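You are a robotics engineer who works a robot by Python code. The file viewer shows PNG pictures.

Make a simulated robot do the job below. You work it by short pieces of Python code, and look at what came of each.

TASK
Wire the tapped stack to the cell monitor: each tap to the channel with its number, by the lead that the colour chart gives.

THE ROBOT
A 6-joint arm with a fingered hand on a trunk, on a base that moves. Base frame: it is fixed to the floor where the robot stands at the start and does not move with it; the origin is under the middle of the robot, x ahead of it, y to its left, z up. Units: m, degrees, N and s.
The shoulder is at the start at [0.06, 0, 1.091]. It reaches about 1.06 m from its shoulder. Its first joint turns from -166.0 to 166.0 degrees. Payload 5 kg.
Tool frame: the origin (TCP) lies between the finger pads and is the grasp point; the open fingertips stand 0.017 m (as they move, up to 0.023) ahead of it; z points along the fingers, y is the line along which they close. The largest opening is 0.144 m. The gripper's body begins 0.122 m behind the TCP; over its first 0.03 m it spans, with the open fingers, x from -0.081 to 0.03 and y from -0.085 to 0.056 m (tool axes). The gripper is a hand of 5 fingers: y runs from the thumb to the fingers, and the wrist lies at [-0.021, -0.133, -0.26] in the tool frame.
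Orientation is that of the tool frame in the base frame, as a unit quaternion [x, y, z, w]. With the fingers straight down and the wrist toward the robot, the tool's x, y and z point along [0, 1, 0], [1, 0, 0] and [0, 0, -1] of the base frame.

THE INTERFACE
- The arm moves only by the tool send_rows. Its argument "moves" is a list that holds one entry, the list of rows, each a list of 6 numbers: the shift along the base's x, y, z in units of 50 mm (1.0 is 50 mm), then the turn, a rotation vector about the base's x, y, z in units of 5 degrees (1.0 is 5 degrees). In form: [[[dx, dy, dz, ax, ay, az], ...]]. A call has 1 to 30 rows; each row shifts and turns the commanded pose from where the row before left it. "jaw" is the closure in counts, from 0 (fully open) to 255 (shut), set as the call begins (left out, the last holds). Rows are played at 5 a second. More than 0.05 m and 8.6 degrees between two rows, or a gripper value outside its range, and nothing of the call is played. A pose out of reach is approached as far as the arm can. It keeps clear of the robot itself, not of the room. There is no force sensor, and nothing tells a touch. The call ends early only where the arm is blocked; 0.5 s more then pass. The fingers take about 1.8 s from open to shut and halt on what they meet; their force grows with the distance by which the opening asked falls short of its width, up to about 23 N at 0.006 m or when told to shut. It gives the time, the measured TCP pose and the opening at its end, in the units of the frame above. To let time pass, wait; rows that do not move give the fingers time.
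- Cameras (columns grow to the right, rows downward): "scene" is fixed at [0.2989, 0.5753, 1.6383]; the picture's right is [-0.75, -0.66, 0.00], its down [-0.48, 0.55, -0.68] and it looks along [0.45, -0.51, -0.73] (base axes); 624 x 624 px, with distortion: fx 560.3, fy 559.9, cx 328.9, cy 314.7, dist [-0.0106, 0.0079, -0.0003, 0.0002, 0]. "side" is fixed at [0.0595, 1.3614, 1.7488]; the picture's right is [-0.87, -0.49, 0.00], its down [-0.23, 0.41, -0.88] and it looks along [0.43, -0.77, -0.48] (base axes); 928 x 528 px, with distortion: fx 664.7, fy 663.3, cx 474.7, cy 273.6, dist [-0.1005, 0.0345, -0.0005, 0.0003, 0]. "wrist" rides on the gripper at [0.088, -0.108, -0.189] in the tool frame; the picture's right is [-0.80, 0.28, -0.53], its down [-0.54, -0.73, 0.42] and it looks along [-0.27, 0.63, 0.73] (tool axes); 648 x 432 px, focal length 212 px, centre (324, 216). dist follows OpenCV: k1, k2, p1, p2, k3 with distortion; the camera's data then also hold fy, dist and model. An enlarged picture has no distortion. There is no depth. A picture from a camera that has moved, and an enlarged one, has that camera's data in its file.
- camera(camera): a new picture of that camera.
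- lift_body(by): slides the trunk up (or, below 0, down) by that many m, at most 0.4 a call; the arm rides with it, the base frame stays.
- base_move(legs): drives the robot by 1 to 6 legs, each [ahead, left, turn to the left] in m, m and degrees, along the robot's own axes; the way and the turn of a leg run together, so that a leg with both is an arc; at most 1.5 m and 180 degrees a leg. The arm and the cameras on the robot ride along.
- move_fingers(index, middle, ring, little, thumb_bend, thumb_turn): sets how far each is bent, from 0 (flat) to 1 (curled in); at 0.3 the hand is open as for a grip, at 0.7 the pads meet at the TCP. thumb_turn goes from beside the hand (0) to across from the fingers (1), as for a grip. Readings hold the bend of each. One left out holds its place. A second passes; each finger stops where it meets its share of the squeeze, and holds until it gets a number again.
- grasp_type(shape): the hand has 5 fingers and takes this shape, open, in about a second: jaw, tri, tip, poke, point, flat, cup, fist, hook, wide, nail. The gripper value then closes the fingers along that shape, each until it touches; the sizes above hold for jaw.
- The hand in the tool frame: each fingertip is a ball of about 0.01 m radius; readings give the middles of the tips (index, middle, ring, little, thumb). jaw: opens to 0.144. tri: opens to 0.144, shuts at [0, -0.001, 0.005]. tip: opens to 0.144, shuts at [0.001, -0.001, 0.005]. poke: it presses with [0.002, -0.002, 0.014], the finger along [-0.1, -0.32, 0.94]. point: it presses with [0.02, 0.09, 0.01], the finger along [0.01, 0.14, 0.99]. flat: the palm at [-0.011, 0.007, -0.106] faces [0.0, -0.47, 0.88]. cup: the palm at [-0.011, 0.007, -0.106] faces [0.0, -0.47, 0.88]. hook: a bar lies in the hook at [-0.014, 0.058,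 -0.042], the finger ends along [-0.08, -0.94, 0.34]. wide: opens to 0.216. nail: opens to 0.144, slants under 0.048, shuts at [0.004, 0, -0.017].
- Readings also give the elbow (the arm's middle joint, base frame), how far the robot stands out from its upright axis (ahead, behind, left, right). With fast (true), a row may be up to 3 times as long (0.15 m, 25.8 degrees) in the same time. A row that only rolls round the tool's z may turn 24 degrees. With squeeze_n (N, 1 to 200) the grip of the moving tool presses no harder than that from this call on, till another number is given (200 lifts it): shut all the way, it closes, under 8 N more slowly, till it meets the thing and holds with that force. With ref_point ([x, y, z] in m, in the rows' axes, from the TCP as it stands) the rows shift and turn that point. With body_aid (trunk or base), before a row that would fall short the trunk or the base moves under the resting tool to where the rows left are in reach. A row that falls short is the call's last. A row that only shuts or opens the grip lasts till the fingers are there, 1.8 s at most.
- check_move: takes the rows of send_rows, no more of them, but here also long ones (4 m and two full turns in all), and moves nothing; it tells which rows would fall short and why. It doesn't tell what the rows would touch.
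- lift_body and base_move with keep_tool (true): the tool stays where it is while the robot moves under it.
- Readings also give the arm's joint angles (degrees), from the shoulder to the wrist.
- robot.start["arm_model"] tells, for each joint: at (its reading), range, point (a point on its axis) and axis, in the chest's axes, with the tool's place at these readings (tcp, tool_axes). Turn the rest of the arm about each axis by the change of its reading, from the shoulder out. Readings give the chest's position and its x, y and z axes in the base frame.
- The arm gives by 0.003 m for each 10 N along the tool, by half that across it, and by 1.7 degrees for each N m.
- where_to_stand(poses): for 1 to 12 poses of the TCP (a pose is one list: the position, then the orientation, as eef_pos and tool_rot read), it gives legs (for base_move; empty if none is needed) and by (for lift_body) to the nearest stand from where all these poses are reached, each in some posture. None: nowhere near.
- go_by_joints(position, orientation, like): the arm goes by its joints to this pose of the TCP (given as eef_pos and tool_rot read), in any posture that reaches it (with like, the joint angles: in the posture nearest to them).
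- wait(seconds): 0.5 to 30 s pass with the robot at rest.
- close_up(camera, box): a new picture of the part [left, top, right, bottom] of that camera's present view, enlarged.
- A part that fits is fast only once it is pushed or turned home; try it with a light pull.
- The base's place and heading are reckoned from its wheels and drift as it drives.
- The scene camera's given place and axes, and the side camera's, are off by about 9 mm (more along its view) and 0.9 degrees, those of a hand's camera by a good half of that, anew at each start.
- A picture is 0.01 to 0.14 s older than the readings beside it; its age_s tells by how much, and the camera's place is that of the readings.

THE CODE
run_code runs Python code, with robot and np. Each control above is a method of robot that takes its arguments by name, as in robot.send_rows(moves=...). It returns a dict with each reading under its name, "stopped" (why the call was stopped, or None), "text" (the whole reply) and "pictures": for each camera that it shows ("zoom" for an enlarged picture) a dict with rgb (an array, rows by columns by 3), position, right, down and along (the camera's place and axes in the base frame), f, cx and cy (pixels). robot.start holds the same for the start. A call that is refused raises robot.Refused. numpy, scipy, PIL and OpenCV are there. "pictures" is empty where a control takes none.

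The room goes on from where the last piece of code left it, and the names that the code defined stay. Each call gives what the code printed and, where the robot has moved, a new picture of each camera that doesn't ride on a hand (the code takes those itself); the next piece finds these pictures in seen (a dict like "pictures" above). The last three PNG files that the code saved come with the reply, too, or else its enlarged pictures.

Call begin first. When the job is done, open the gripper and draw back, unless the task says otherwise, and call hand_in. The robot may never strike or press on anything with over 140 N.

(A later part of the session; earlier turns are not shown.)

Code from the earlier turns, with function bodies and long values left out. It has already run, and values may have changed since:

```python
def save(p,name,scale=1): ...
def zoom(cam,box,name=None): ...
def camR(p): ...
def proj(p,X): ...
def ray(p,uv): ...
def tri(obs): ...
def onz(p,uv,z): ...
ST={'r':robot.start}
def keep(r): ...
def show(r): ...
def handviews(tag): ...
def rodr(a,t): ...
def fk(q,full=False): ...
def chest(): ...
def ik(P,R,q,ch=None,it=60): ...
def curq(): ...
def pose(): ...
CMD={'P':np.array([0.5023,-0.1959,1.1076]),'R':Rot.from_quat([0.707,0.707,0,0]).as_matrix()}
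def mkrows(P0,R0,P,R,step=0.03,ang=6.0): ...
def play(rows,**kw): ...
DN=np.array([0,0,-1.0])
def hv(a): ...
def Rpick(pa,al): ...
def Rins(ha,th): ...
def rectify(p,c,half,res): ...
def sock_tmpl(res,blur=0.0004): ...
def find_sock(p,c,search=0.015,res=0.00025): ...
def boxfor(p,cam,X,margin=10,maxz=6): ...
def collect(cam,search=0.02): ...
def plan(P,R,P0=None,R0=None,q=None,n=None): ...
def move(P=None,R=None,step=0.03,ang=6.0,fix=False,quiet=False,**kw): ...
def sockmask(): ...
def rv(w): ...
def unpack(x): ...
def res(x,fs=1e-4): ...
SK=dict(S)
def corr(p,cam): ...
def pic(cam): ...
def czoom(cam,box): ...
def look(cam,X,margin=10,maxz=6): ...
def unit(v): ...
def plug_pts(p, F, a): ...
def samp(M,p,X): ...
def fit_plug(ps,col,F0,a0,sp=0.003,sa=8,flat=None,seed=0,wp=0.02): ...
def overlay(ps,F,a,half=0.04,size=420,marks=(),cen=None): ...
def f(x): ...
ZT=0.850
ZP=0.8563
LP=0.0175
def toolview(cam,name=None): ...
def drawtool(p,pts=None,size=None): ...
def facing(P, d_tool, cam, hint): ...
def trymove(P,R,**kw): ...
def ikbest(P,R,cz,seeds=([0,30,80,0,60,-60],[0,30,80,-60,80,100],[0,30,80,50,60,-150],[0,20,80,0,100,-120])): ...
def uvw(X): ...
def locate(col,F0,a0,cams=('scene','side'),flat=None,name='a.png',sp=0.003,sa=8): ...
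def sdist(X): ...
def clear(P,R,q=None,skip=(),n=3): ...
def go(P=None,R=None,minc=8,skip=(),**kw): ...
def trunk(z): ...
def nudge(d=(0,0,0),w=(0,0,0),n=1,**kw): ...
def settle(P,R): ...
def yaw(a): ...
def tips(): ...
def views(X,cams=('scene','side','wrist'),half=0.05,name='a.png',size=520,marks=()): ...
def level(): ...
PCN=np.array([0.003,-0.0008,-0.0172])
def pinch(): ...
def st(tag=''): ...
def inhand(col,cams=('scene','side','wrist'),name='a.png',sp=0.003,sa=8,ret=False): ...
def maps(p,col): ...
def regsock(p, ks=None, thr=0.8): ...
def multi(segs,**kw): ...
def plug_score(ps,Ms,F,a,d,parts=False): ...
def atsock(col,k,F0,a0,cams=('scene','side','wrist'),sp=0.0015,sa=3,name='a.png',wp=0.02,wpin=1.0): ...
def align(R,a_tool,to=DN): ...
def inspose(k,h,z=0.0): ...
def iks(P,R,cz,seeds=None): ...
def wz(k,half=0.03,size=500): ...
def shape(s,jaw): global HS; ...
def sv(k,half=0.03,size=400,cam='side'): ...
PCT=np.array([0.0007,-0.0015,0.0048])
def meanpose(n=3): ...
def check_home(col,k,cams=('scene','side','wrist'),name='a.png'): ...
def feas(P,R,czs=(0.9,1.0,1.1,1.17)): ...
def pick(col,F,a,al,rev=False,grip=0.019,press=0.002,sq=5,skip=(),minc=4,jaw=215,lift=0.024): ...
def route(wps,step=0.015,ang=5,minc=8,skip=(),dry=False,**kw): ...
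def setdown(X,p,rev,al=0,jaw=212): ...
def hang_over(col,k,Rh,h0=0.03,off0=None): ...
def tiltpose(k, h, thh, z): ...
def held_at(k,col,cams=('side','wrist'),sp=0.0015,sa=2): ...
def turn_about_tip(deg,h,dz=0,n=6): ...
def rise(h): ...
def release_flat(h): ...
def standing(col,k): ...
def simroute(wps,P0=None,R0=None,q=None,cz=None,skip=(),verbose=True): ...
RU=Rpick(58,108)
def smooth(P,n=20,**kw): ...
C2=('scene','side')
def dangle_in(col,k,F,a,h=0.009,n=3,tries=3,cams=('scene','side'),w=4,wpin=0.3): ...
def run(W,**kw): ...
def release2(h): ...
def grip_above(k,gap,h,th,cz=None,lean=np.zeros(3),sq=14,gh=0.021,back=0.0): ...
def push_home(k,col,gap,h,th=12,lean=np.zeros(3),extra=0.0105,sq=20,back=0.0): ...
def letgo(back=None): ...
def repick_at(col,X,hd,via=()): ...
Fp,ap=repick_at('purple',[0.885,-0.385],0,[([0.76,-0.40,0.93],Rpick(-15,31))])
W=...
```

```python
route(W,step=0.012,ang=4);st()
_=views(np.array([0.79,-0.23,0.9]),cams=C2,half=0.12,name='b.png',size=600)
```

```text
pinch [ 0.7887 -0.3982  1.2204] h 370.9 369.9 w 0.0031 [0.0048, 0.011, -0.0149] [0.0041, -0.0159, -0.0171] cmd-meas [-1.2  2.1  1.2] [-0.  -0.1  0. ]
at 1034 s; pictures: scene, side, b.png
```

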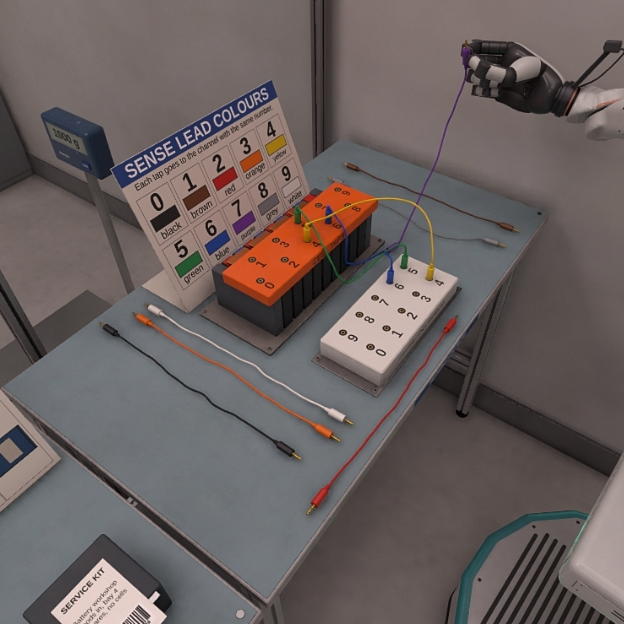

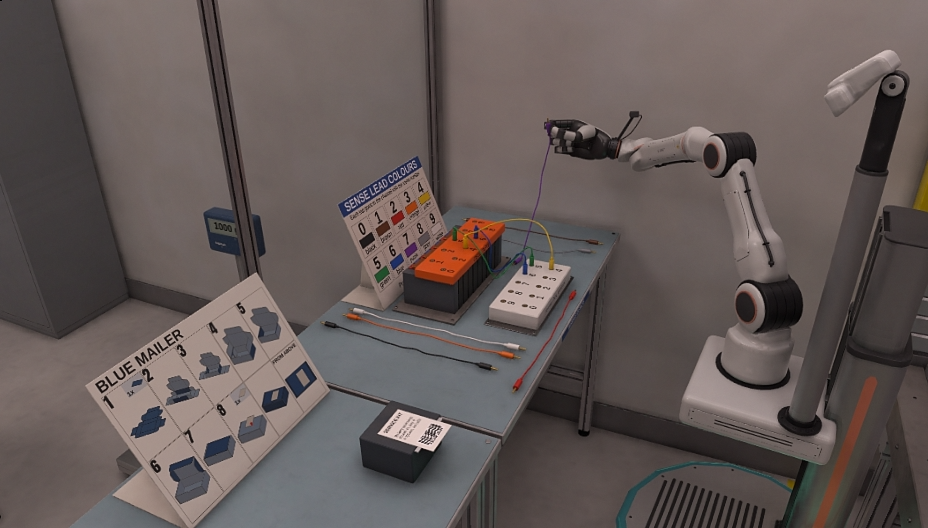

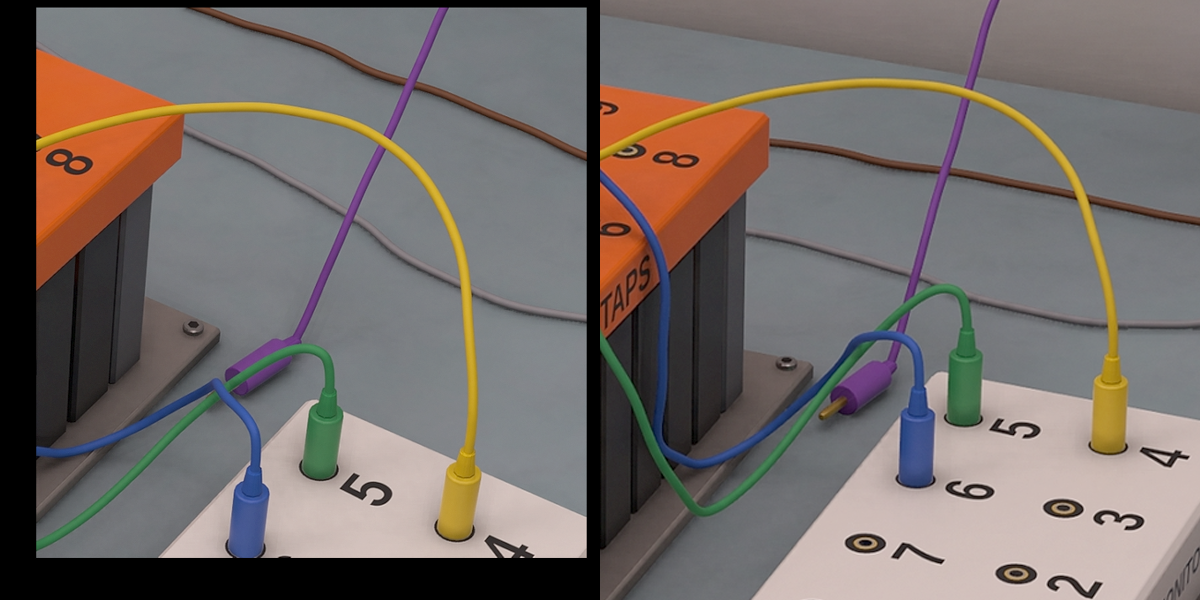

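```python
run([([0.80,-0.31,1.275],Rpick(55,105)),([0.805,-0.275,1.30],RU),([0.805,-0.275,1.35],RU)],step=0.008,ang=3)
OFFU=np.array([-0.006,-0.013,-0.4537])
def over(col,k,h0=0.035):
    smooth([CMD['P'][0],CMD['P'][1],1.54],12)
    P=SK[k]-OFFU;smooth([P[0],P[1],1.54],22);keep(robot.wait(seconds=2));smooth(P+[0,0,h0],12);keep(robot.wait(seconds=6))
    F,a=atsock(col,k,SK[k]+[0,0,h0+LP],DN,sp=0.006,sa=0.3,wp=0.005,cams=C2,wpin=0.3);F,a=atsock(col,k,F,DN,sp=0.002,sa=0.3,cams=C2,wpin=0.3);st();return F,a
FB,aB=over('purple','T7')
```

```text
[ 0.805 -0.275  1.54 ] [38. 28. 47. 80. 65.  1.] (169, 'arm', 'wall')
[ 0.9244 -0.1027  1.54  ] [18. 36. 36. 78. 42. 13.] (196, 'arm', 'wall')
[ 0.9244 -0.1027  1.4662] [ 18.  29.  56.  96.  44. -11.] (311, 'lPIP', 'chart')
T7 tip-socket [ 0.04  8.42 34.11] tilt [0.  0.1] [(0.18, 0.79), (0.5, 0.84)] []
T7 tip-socket [-0.08  8.5  34.13] tilt [0. 0.] [(0.2, 0.79), (0.49, 0.85)] []
 pinch [ 0.9125 -0.1155  1.4634] h 613.9 612.8 w 0.0039 [0.0048, 0.011, -0.0149] [0.0045, -0.0167, -0.0179] cmd-meas [ 0.5 -0.2  2.2] [-0.1 -0.1 -0.2]
at 1059 s; pictures: scene, side, a.png
```

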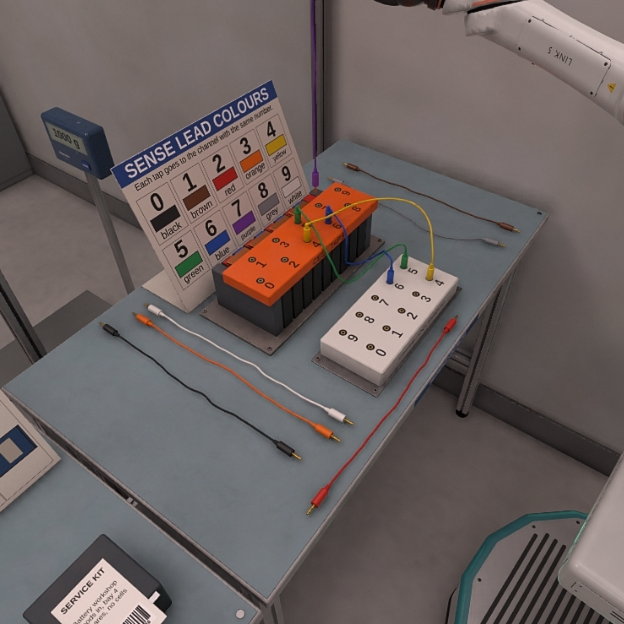

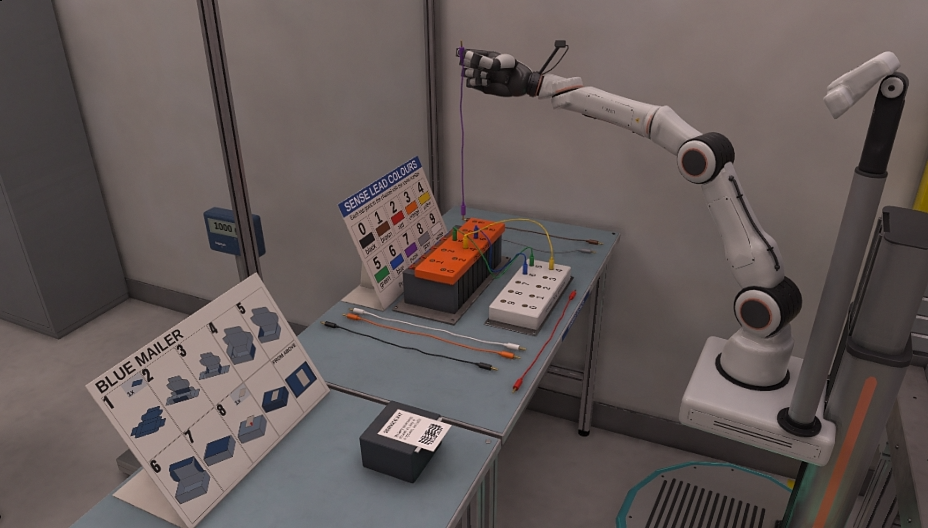

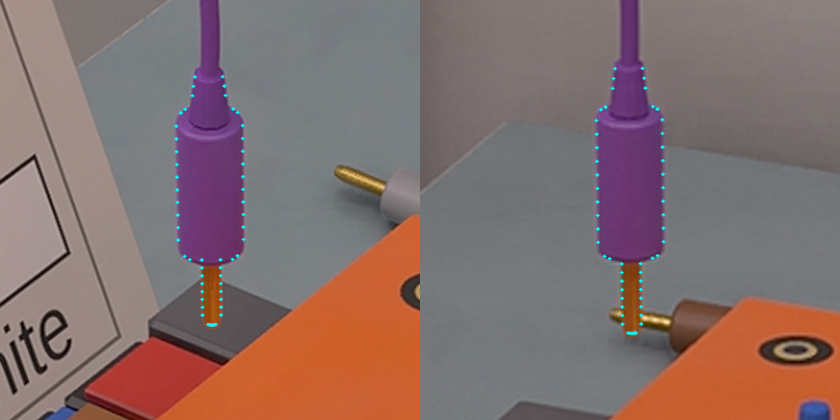

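```python
dangle_in('purple','T7',FB,aB,tries=2)
```

```text
T7 tip-socket [ 0.54 -0.25  9.  ] tilt [-0.1  0.1] [(0.58, 0.67), (0.7, 0.67)] []
T7 tip-socket [-1.16 -1.05  8.61] tilt [-0.1  0.1] [(0.64, 0.66), (0.71, 0.66)] []
T7 tip-socket [ 0.88 -0.18  9.02] tilt [-0.1  0.1] [(0.6, 0.67), (0.7, 0.68)] []
T7 tip-socket [-0.41 -0.06 -3.77] tilt [ 3.1 -1. ] [(0.21, 0.61), (0.55, 0.57)] []
IN [-0.0058 -0.0053 -0.4548]
at 1087 s; pictures: scene, side, a.png
```

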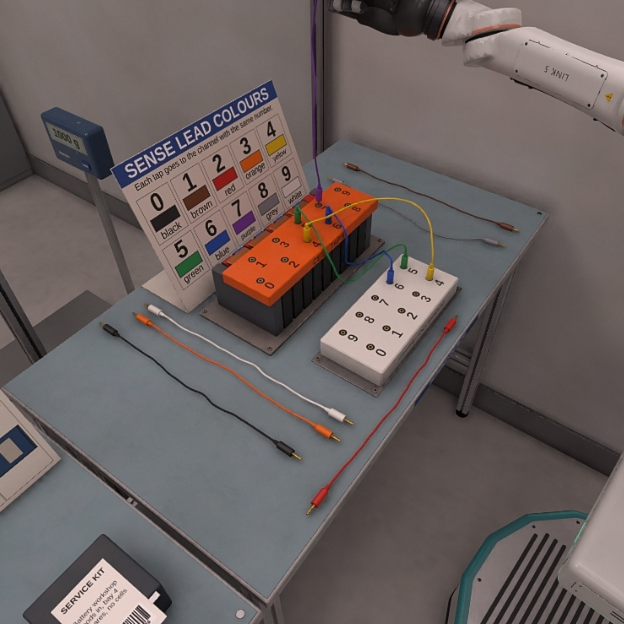

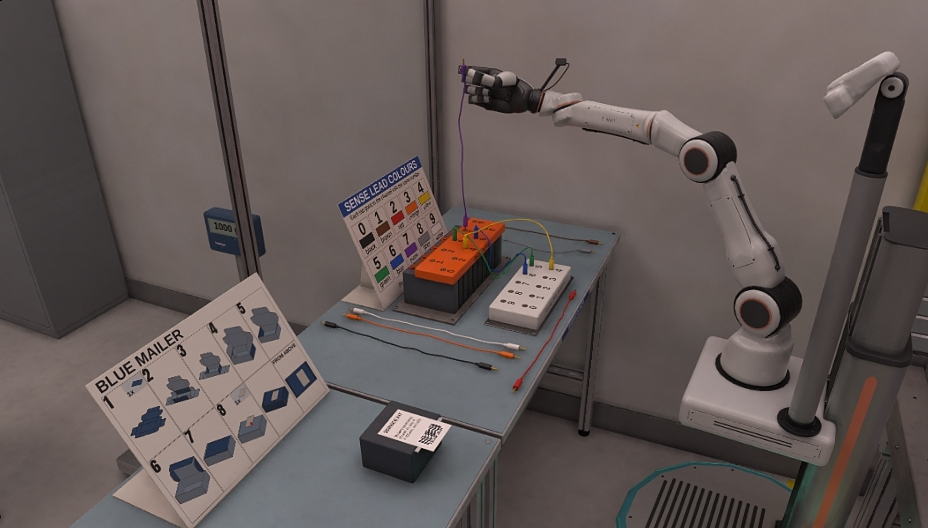

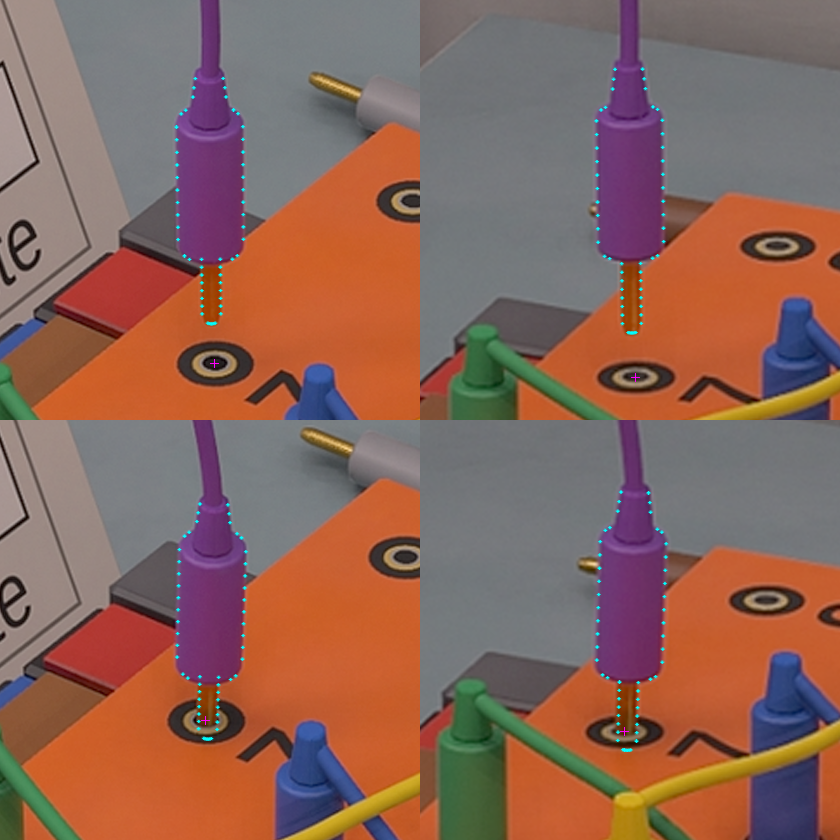

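```python
W=[([0.895,-0.09,1.37],Rpick(58,102)),([0.84,-0.06,1.28],Rpick(60,75)),([0.80,-0.04,1.21],Rpick(90,25)),([0.77,-0.03,1.16],Rins(-45,15)),0.91,([0.74,-0.03,1.07],Rins(-38,38)),0.74,([0.72,-0.035,1.0],Rins(-35,50)),0.66]
run(W,step=0.015,ang=5)
inhand('purple',cams=('side','wrist'));st()
for h in (-33,-25,-15):
    P,R=inspose('M7',h,-0.008);print(h,clear(P,R,n=4),[q.round() for q in iks(P,R,0.605)])
_=views(np.array([0.81,-0.07,1.0]),cams=C2,half=0.14,name='b.png',size=620)
```

```text
inhand F [16.  -2.2 -2.1] theta 68.9 side -0.7 grip at -16.1 off [ 3.2 -0.5 -8.2] w 0.0021 [(0.86, 0.15), (1.07, 0.44)]
 pinch [ 0.7078 -0.0295  1.0053] h 154.4 156.2 w 0.0021 [0.0047, 0.0109, -0.0154] [0.0035, -0.016, -0.0168] cmd-meas [0. 0. 0.] [0. 0. 0.]
-33 [(14, 'tIP', 'monitor'), (14, 'itip', 'monitor'), (17, 'ttip', 'monitor'), (18, 'iDIP', 'monitor')] [array([ -1., -14., 100.,   6.,  25., -95.]), array([  -1.,  -14.,  100., -162.,  -25.,   98.])]
-25 [(14, 'tIP', 'monitor'), (14, 'itip', 'monitor'), (17, 'ttip', 'monitor'), (18, 'iDIP', 'monitor')] [array([   5.,  -14.,   99.,   32.,   32., -127.]), array([   5.,  -14.,   99., -131.,  -32.,   70.])]
-15 [(9, 'tIP', 'M6'), (14, 'tIP', 'monitor'), (14, 'itip', 'monitor'), (17, 'ttip', 'monitor')] [array([  12.,  -12.,   97.,   46.,   47., -151.]), array([  12.,  -12.,   97., -109.,  -47.,   54.])]
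at 1106 s; pictures: scene, side, a.png, b.png
```

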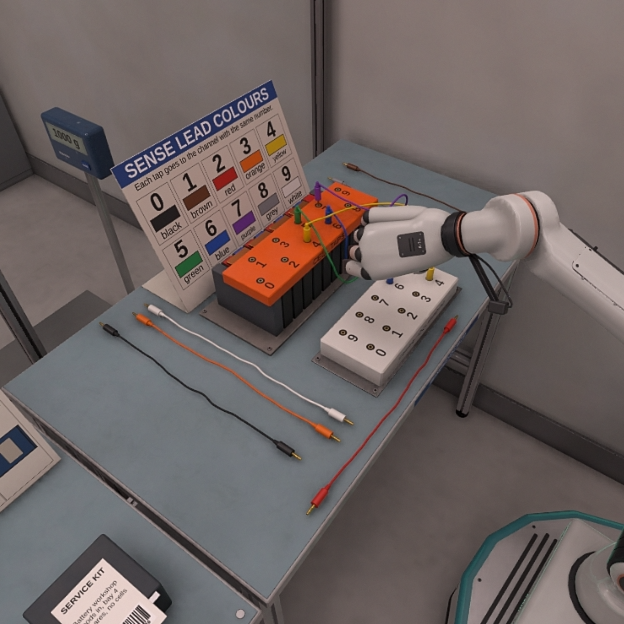

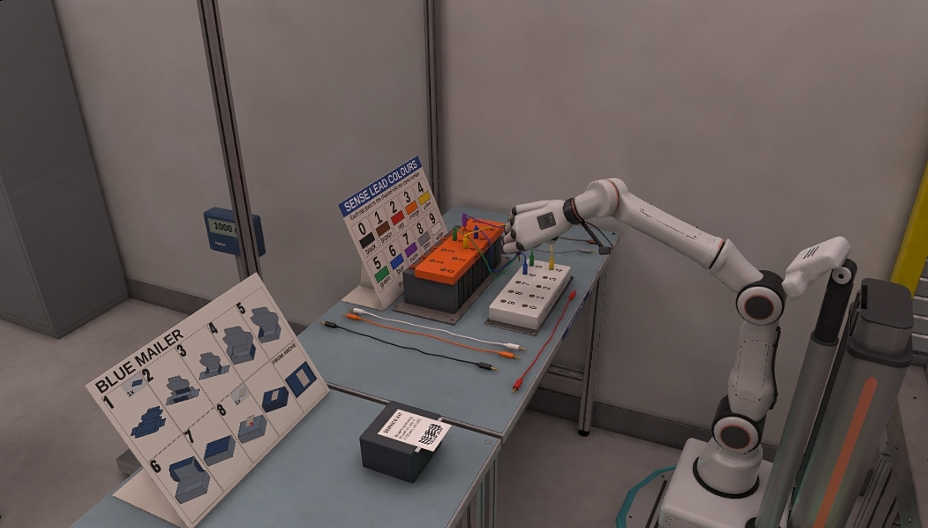

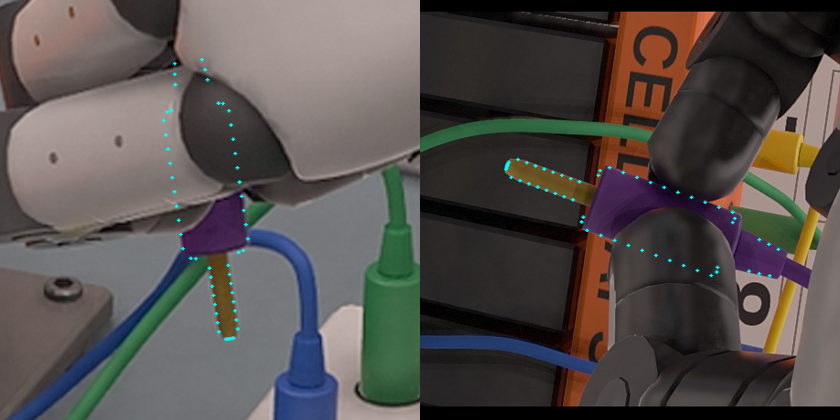

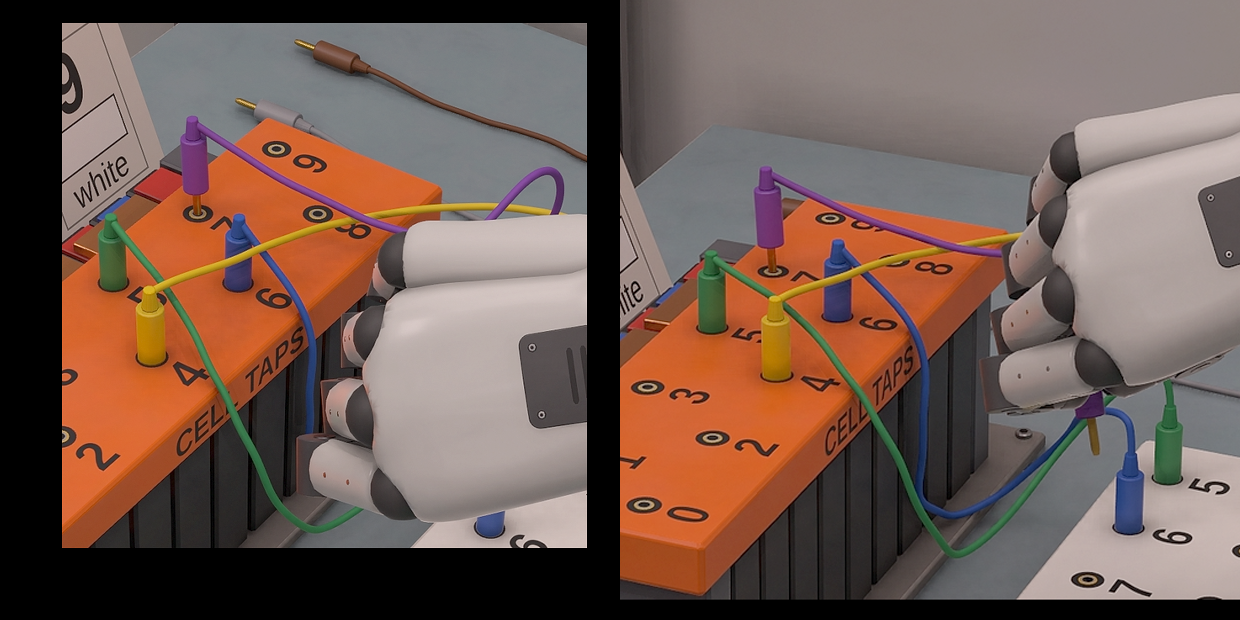

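```python
def approach(k,col,h=-33,thh=61,cz=0.605):
    trunk(cz)
    P,R=tiltpose(k,h,thh,0.03);route([(P,R)],step=0.012)
    P,R=tiltpose(k,h,thh,0.006);route([(P,R)],step=0.008,minc=3);keep(robot.wait(seconds=0.5))
    for it in range(4):
        FA,aA=held_at(k,col,sp=0.002);e=SK[k]-(FA+LP*aA)
        if np.linalg.norm(e[:2])<0.0016 and -0.004<e[2]<-0.001: break
        multi([([0,0,0.002],1),([e[0]*0.85,e[1]*0.85,0],2),([0,0,e[2]-0.002+0.0025],2)]);keep(robot.wait(seconds=0.4))
    st();return FA,aA
def mouth(k,col,FA,aA):
    e=SK[k]-(FA+LP*aA)
    multi([([e[0]*0.8,e[1]*0.8,0],2),([0,0,e[2]-0.0015],3)]);keep(robot.wait(seconds=0.4))
    return held_at(k,col,sp=0.002)
FA,aA=approach('M7','purple')
```

```text
M7 tip-socket [0.54 0.61 4.24] tilt [-5.9  4.6] [(0.41, 0.02), (1.13, 0.42)] [[('M2', 0.92), ('M7', 0.91)]]
kin [1.04 0.81 5.34]
Traceback (most recent call last):
  File "code136", line 14, in <module>
    FA,aA=approach('M7','purple')
          ~~~~~~~~^^^^^^^^^^^^^^^
  File "code136", line 8, in approach
    multi([([0,0,0.002],1),([e[0]*0.85,e[1]*0.85,0],2),([0,0,e[2]-0.002+0.0025],2)]);keep(robot.wait(seconds=0.4))
                                                                                          ~~~~~~~~~~^^^^^^^^^^^^^
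Refused: 0.4 is not a number from 0.5 to 30
at 1112 s; pictures: scene, side, a.png
```

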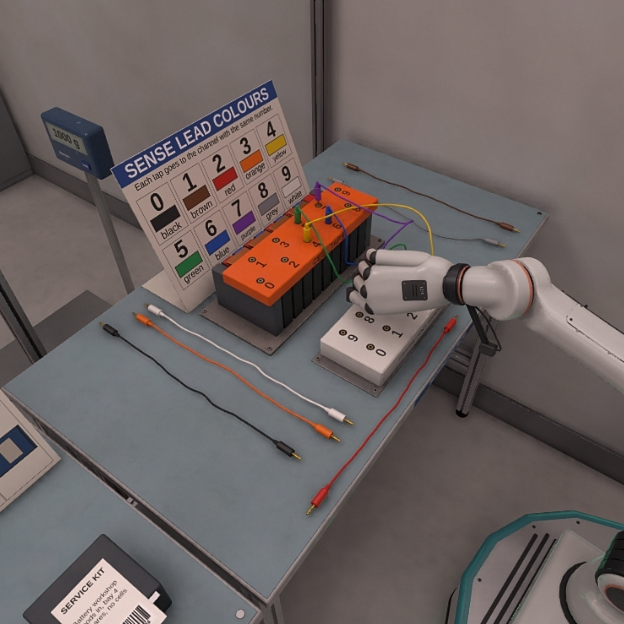

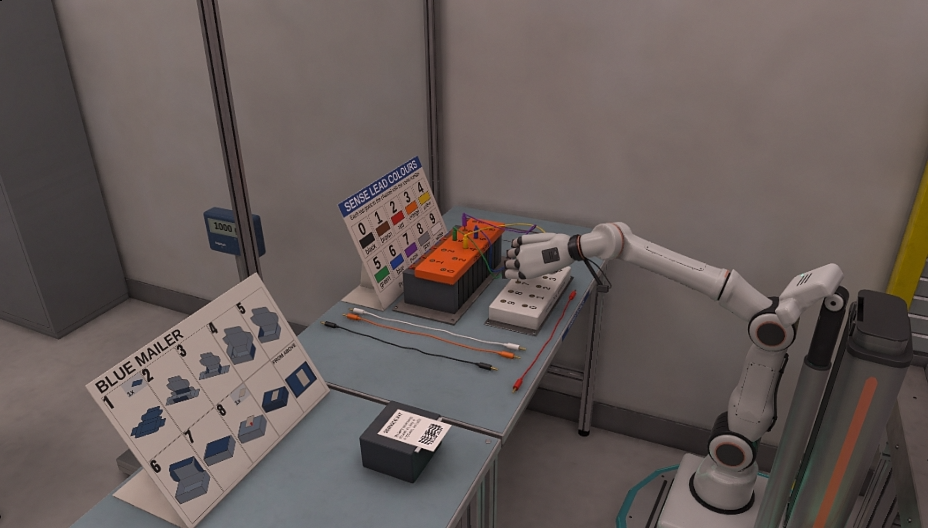

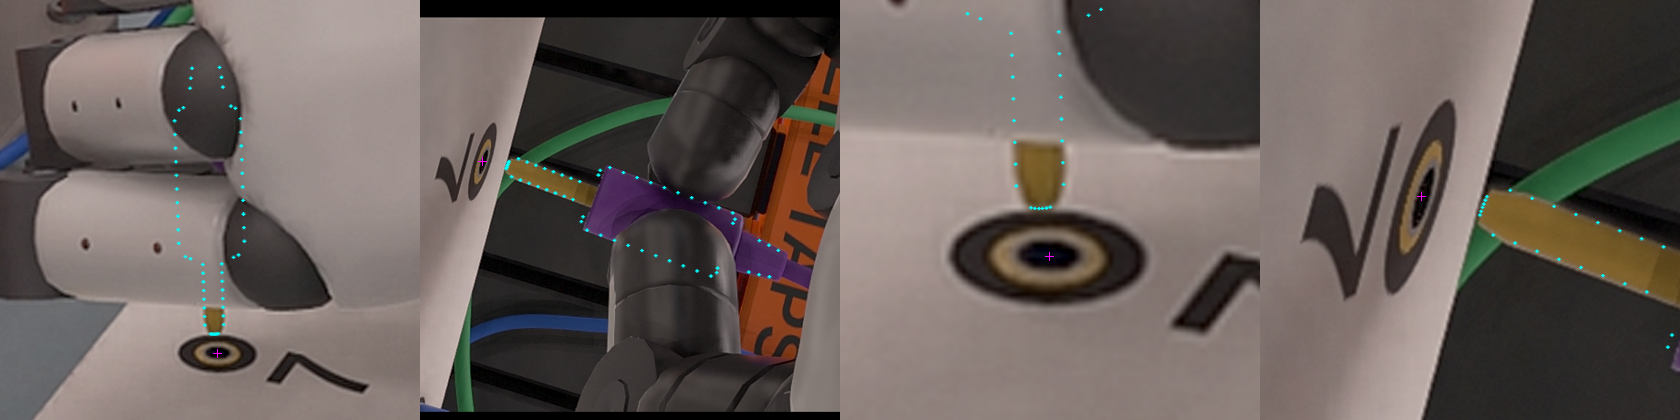

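```python
def centre(k,col):
    for it in range(4):
        FA,aA=held_at(k,col,sp=0.002);e=SK[k]-(FA+LP*aA)
        if np.linalg.norm(e[:2])<0.0016 and -0.0045<e[2]<-0.001: break
        multi([([0,0,0.002],1),([e[0]*0.85,e[1]*0.85,0],2),([0,0,e[2]-0.002+0.003],2)]);keep(robot.wait(seconds=0.5))
    st();return FA,aA
def approach(k,col,h=-33,thh=61,cz=0.605):
    trunk(cz)
    P,R=tiltpose(k,h,thh,0.03);route([(P,R)],step=0.012)
    P,R=tiltpose(k,h,thh,0.006);route([(P,R)],step=0.008,minc=3);keep(robot.wait(seconds=0.5))
    return centre(k,col)
def mouth(k,col,FA,aA):
    e=SK[k]-(FA+LP*aA)
    multi([([e[0]*0.8,e[1]*0.8,0],2),([0,0,e[2]-0.0017],3)]);keep(robot.wait(seconds=0.5))
    return held_at(k,col,sp=0.002)
FA,aA=centre('M7','purple')
FA,aA=mouth('M7','purple',FA,aA)
```

```text
M7 tip-socket [0.71 0.35 3.13] tilt [-6.   4.7] [(0.33, 0.03), (1.13, 0.41)] [[('M2', 0.92), ('M7', 0.92)]]
kin [2.04 0.51 3.64]
 pinch [ 0.7161 -0.048   0.933 ] h 81.6 84.3 w 0.0037 [0.0056, 0.0094, -0.0142] [0.0035, -0.016, -0.0168] cmd-meas [-2.4 -1.   0.6] [-0.1  0.1 -0.1]
M7 tip-socket [-0.62 -0.57 -1.24] tilt [-6.   4.6] [(0.25, 0.02), (1.0, 0.52)] [[('M2', 0.97), ('M7', 0.88)]]
kin [ 0.34 -0.99 -1.06]
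at 1114 s; pictures: scene, side, a.png
```

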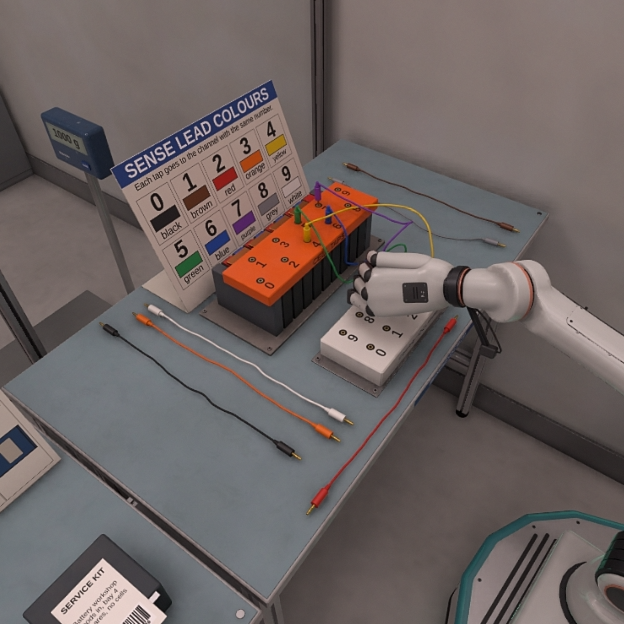

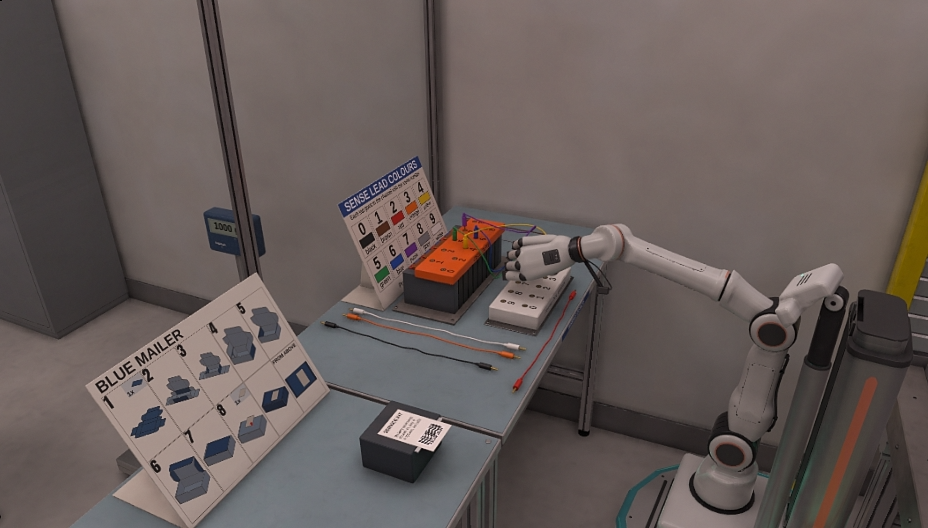

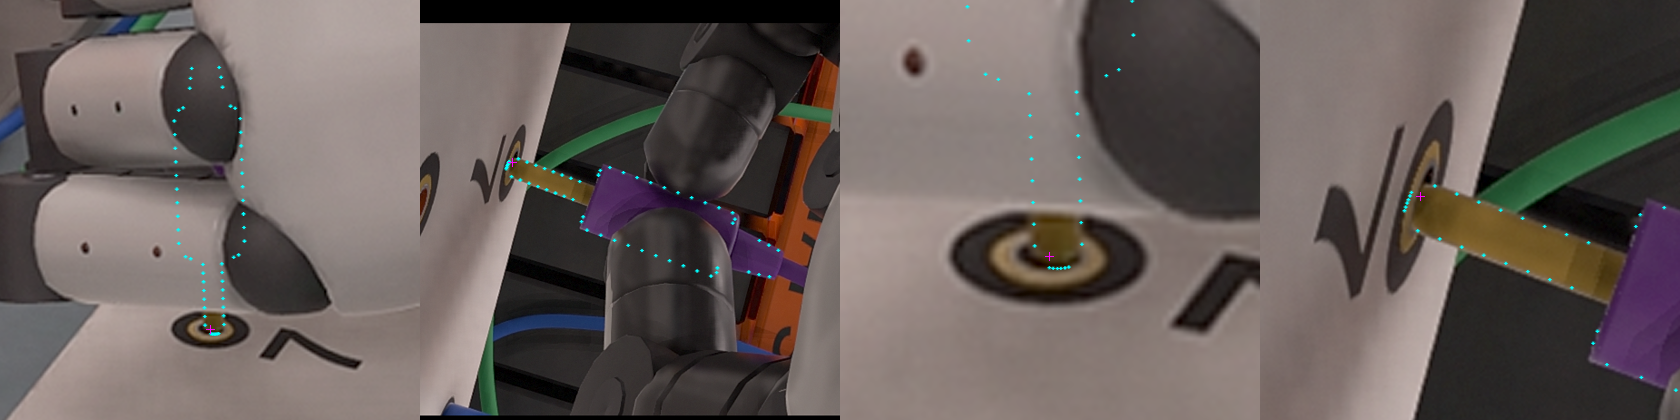

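```python
def seat(k,FA,aA,h=-33,steps=(0.004,0.003,0.002),maxturn=12):
    e=SK[k]-(FA+LP*aA);nudge([e[0]*0.7,e[1]*0.7,0])
    deg=min(maxturn,-np.degrees(aA@hv(h))-0.5)
    if deg>0.5: turn_about_tip(deg,h,-0.001,3)
    ims=[wz(k,size=400)]
    for s in steps:
        nudge([0,0,-s]-0.15*s*hv(h),n=3);ims.append(wz(k,size=400));st()
    print(clear(*pose()));save(np.hstack(ims),'b.png')
seat('M7',FA,aA)
```

```text
pinch [ 0.7089 -0.0467  0.9236] h 72.3 74.8 w 0.0035 [0.0056, 0.0094, -0.0142] [0.0035, -0.016, -0.0168] cmd-meas [ 0.7  0.4 -0.5] [-0.2 -0.1  0.1]
 pinch [ 0.7099 -0.0453  0.9214] h 70.1 72.7 w 0.0026 [0.0056, 0.0094, -0.0142] [0.0035, -0.016, -0.0168] cmd-meas [-0.7 -0.7 -1.3] [-0.3 -0.2  0. ]
 pinch [ 0.7091 -0.0449  0.9199] h 68.6 71.1 w 0.0027 [0.0056, 0.0094, -0.0142] [0.0035, -0.016, -0.0168] cmd-meas [-0.1 -1.  -1.8] [-0.2 -0.1  0.1]
[(13, 'tIP', 'monitor'), (14, 'itip', 'monitor'), (16, 'ttip', 'monitor')]
at 1119 s; pictures: scene, side, b.png
```

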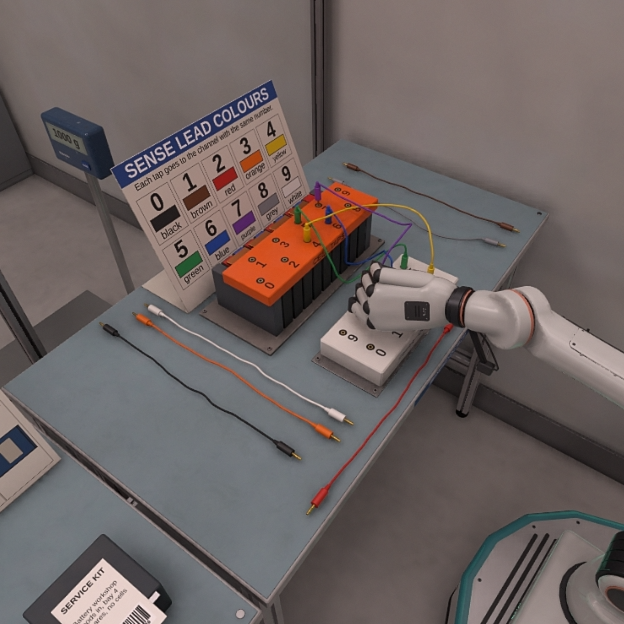

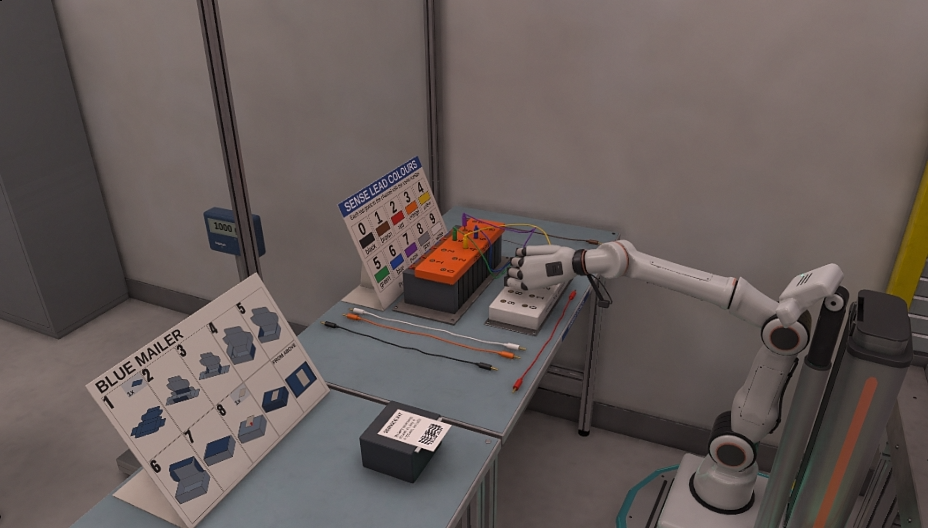

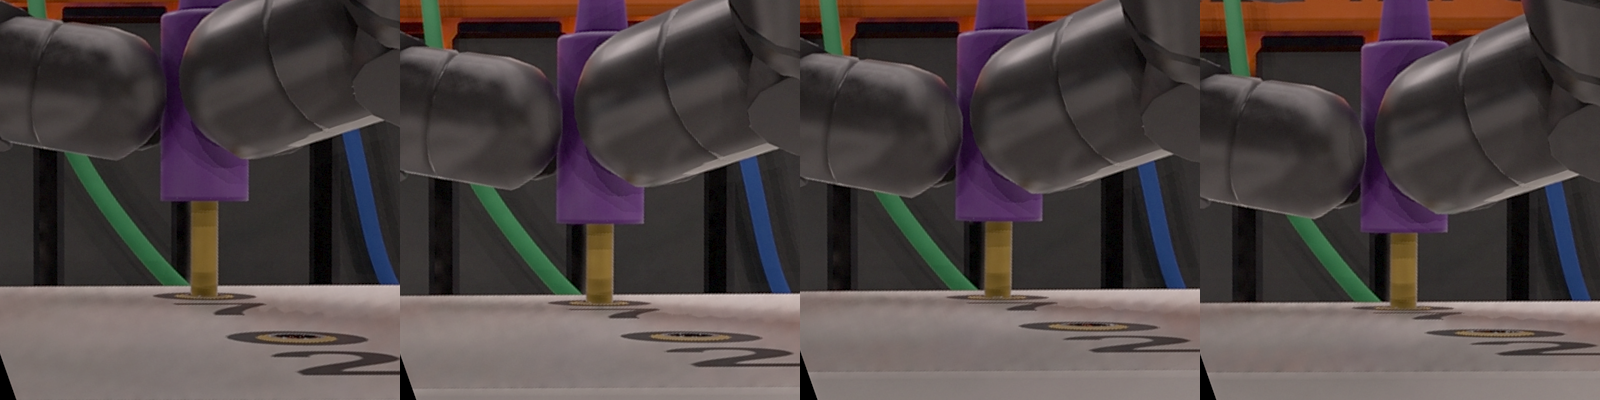

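```python
ims=[wz('M7',size=400)]
nudge([0,0,-0.0015]-0.0015*hv(-33),n=3);ims.append(wz('M7',size=400));st()
release2(-33);ims.append(wz('M7',size=400));ims.append(sv('M7'))
save(np.hstack(ims),'b.png')
_=views(np.array([0.79,-0.09,0.98]),cams=C2,half=0.14,name='a.png',size=620)
```

```text
pinch [ 0.708  -0.0441  0.9174] h 65.6 69.2 w 0.0027 [0.0056, 0.0094, -0.0142] [0.0027, -0.0164, -0.0176] cmd-meas [-0.6 -1.  -0.3] [-0.2 -0.1  0.1]
at 1125 s; pictures: scene, side, b.png, a.png
```

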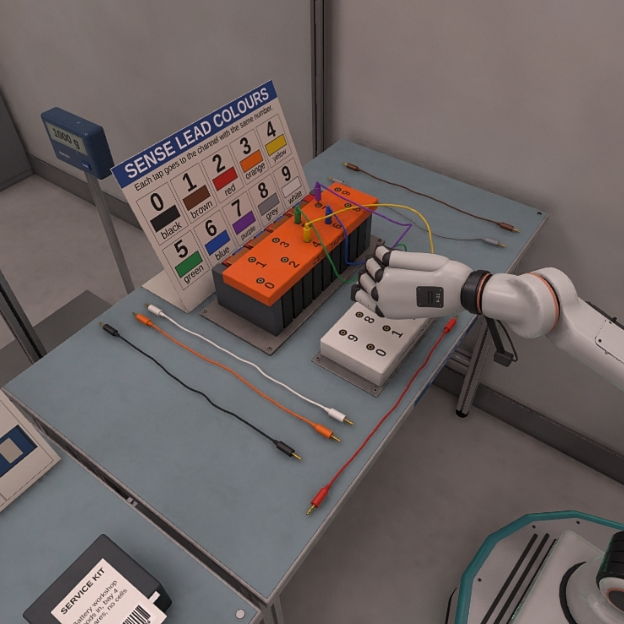

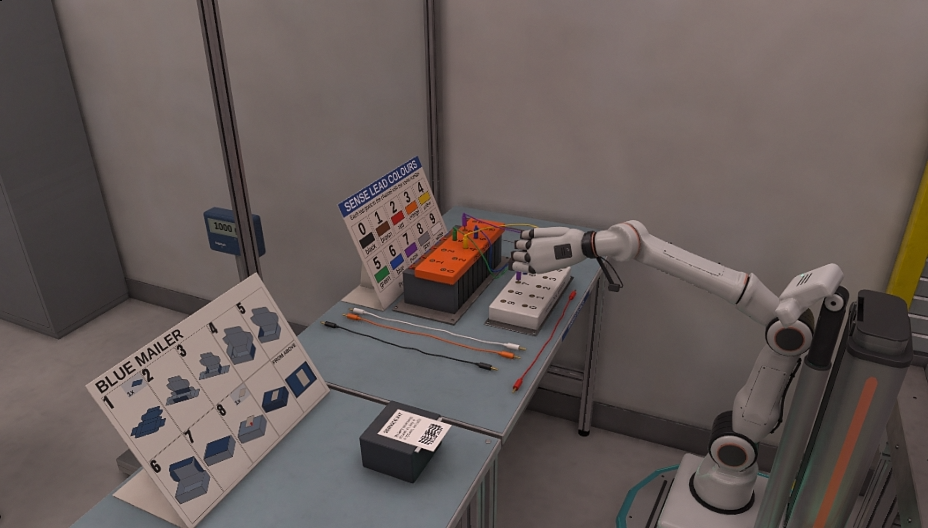

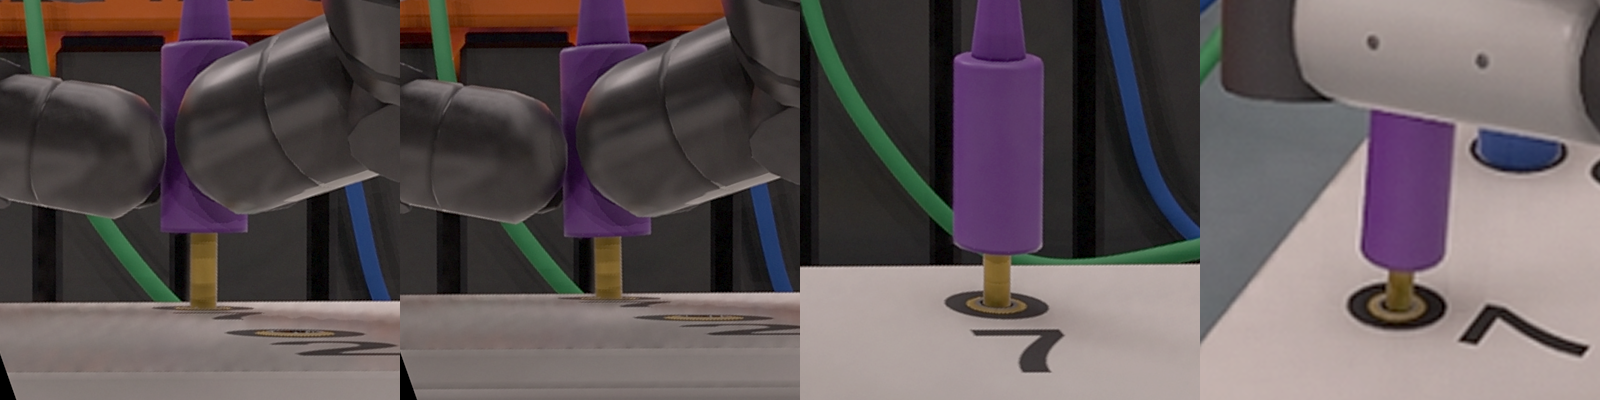

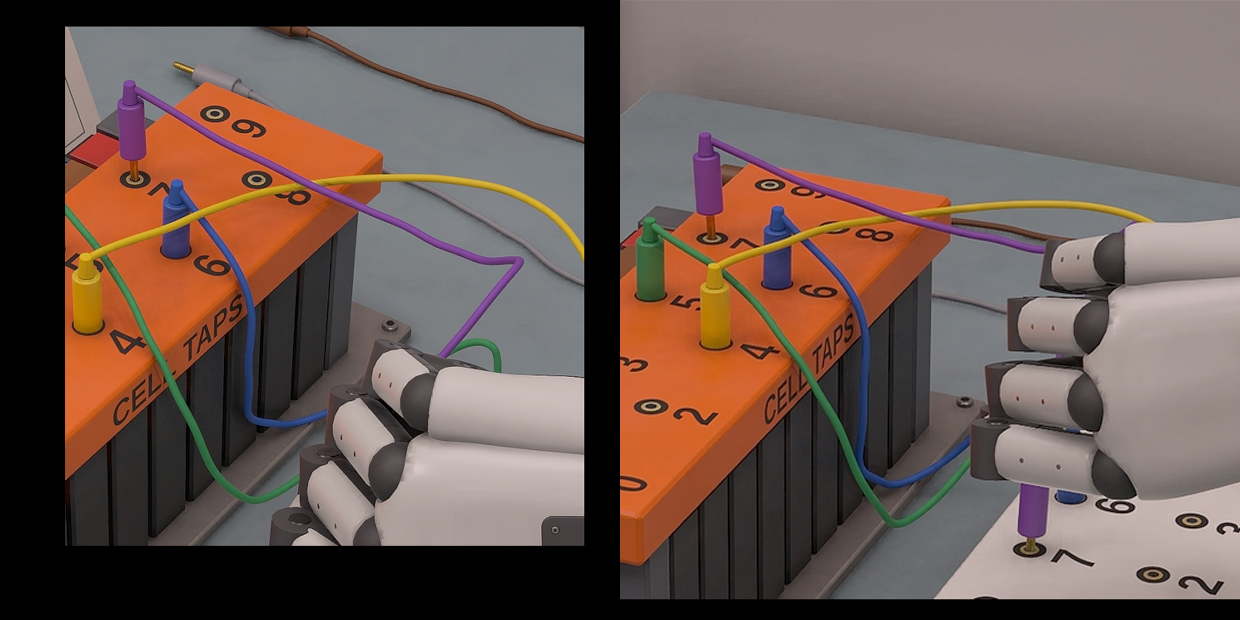

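```python
def up_from_M():
    P=CMD['P'].copy()
    run([0.66,([P[0],P[1],1.02],Rins(-38,52)),0.8,([P[0],P[1]+0.02,1.10],Rins(-45,30)),0.95,([max(P[0],0.68),P[1]+0.02,1.2],Rins(-45,20))],step=0.02)
    shape('tip',208)
up_from_M()
run([1.05,([0.84,-0.09,1.2],Rins(-35,15)),1.12],step=0.025)
gap,lean=standing('purple','T7');save(ST['im'],'a.png')
def opts(k,hs,ths=(0,12),cz=(1.12,)):
    for h in hs:
        for th in ths:
            Rp=Rins(h,th);P=SK[k]+[0,0,0.021]-Rp@PCT;print(h,th,clear(P,Rp,skip=(k,'lid','stack','monitor')),feas(P,Rp,cz))
opts('T7',(-20,-35,-140,-170))
_=views(np.array([0.81,-0.09,0.98]),half=0.14,name='b.png',size=620)
```

```text
T7 tip-socket [-0.34  0.16 -3.63] tilt [-4.7  1.4] [(0.28, 0.55), (0.54, 0.56), (0.19, 0.39)] [[('T7', 0.86), ('T8', 0.88)]]
gap 13.8 lean [ 2.8032 -0.7753  0.    ]
-20 0 [(27, 'iDIP', 'T5'), (27, 'iPIP', 'T5'), (35, 'itip', 'T5')] None
-20 12 [(22, 'iPIP', 'T5'), (24, 'iDIP', 'T5'), (35, 'itip', 'T5')] None
-35 0 [(32, 'iDIP', 'T5'), (35, 'iPIP', 'T5'), (38, 'itip', 'T5')] None
-35 12 [(26, 'iPIP', 'T5'), (28, 'iDIP', 'T5'), (38, 'itip', 'T5')] (1.12, [13, 57, 40, 14, 72, -102])
-140 0 [(17, 'tIP', 'T6'), (27, 'ttip', 'T6'), (32, 'tIP', 'T5')] (1.12, [-1, 53, 48, -52, 69, 45])
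-140 12 [(21, 'tIP', 'T6'), (27, 'tIP', 'T5'), (27, 'ttip', 'T6')] None
-170 0 [(23, 'tIP', 'T5'), (30, 'tIP', 'T6'), (33, 'ttip', 'T6')] None
-170 12 [(22, 'tIP', 'T5'), (32, 'tMCP', 'T5'), (33, 'ttip', 'T6')] None
at 1145 s; pictures: scene, side, a.png, b.png
```

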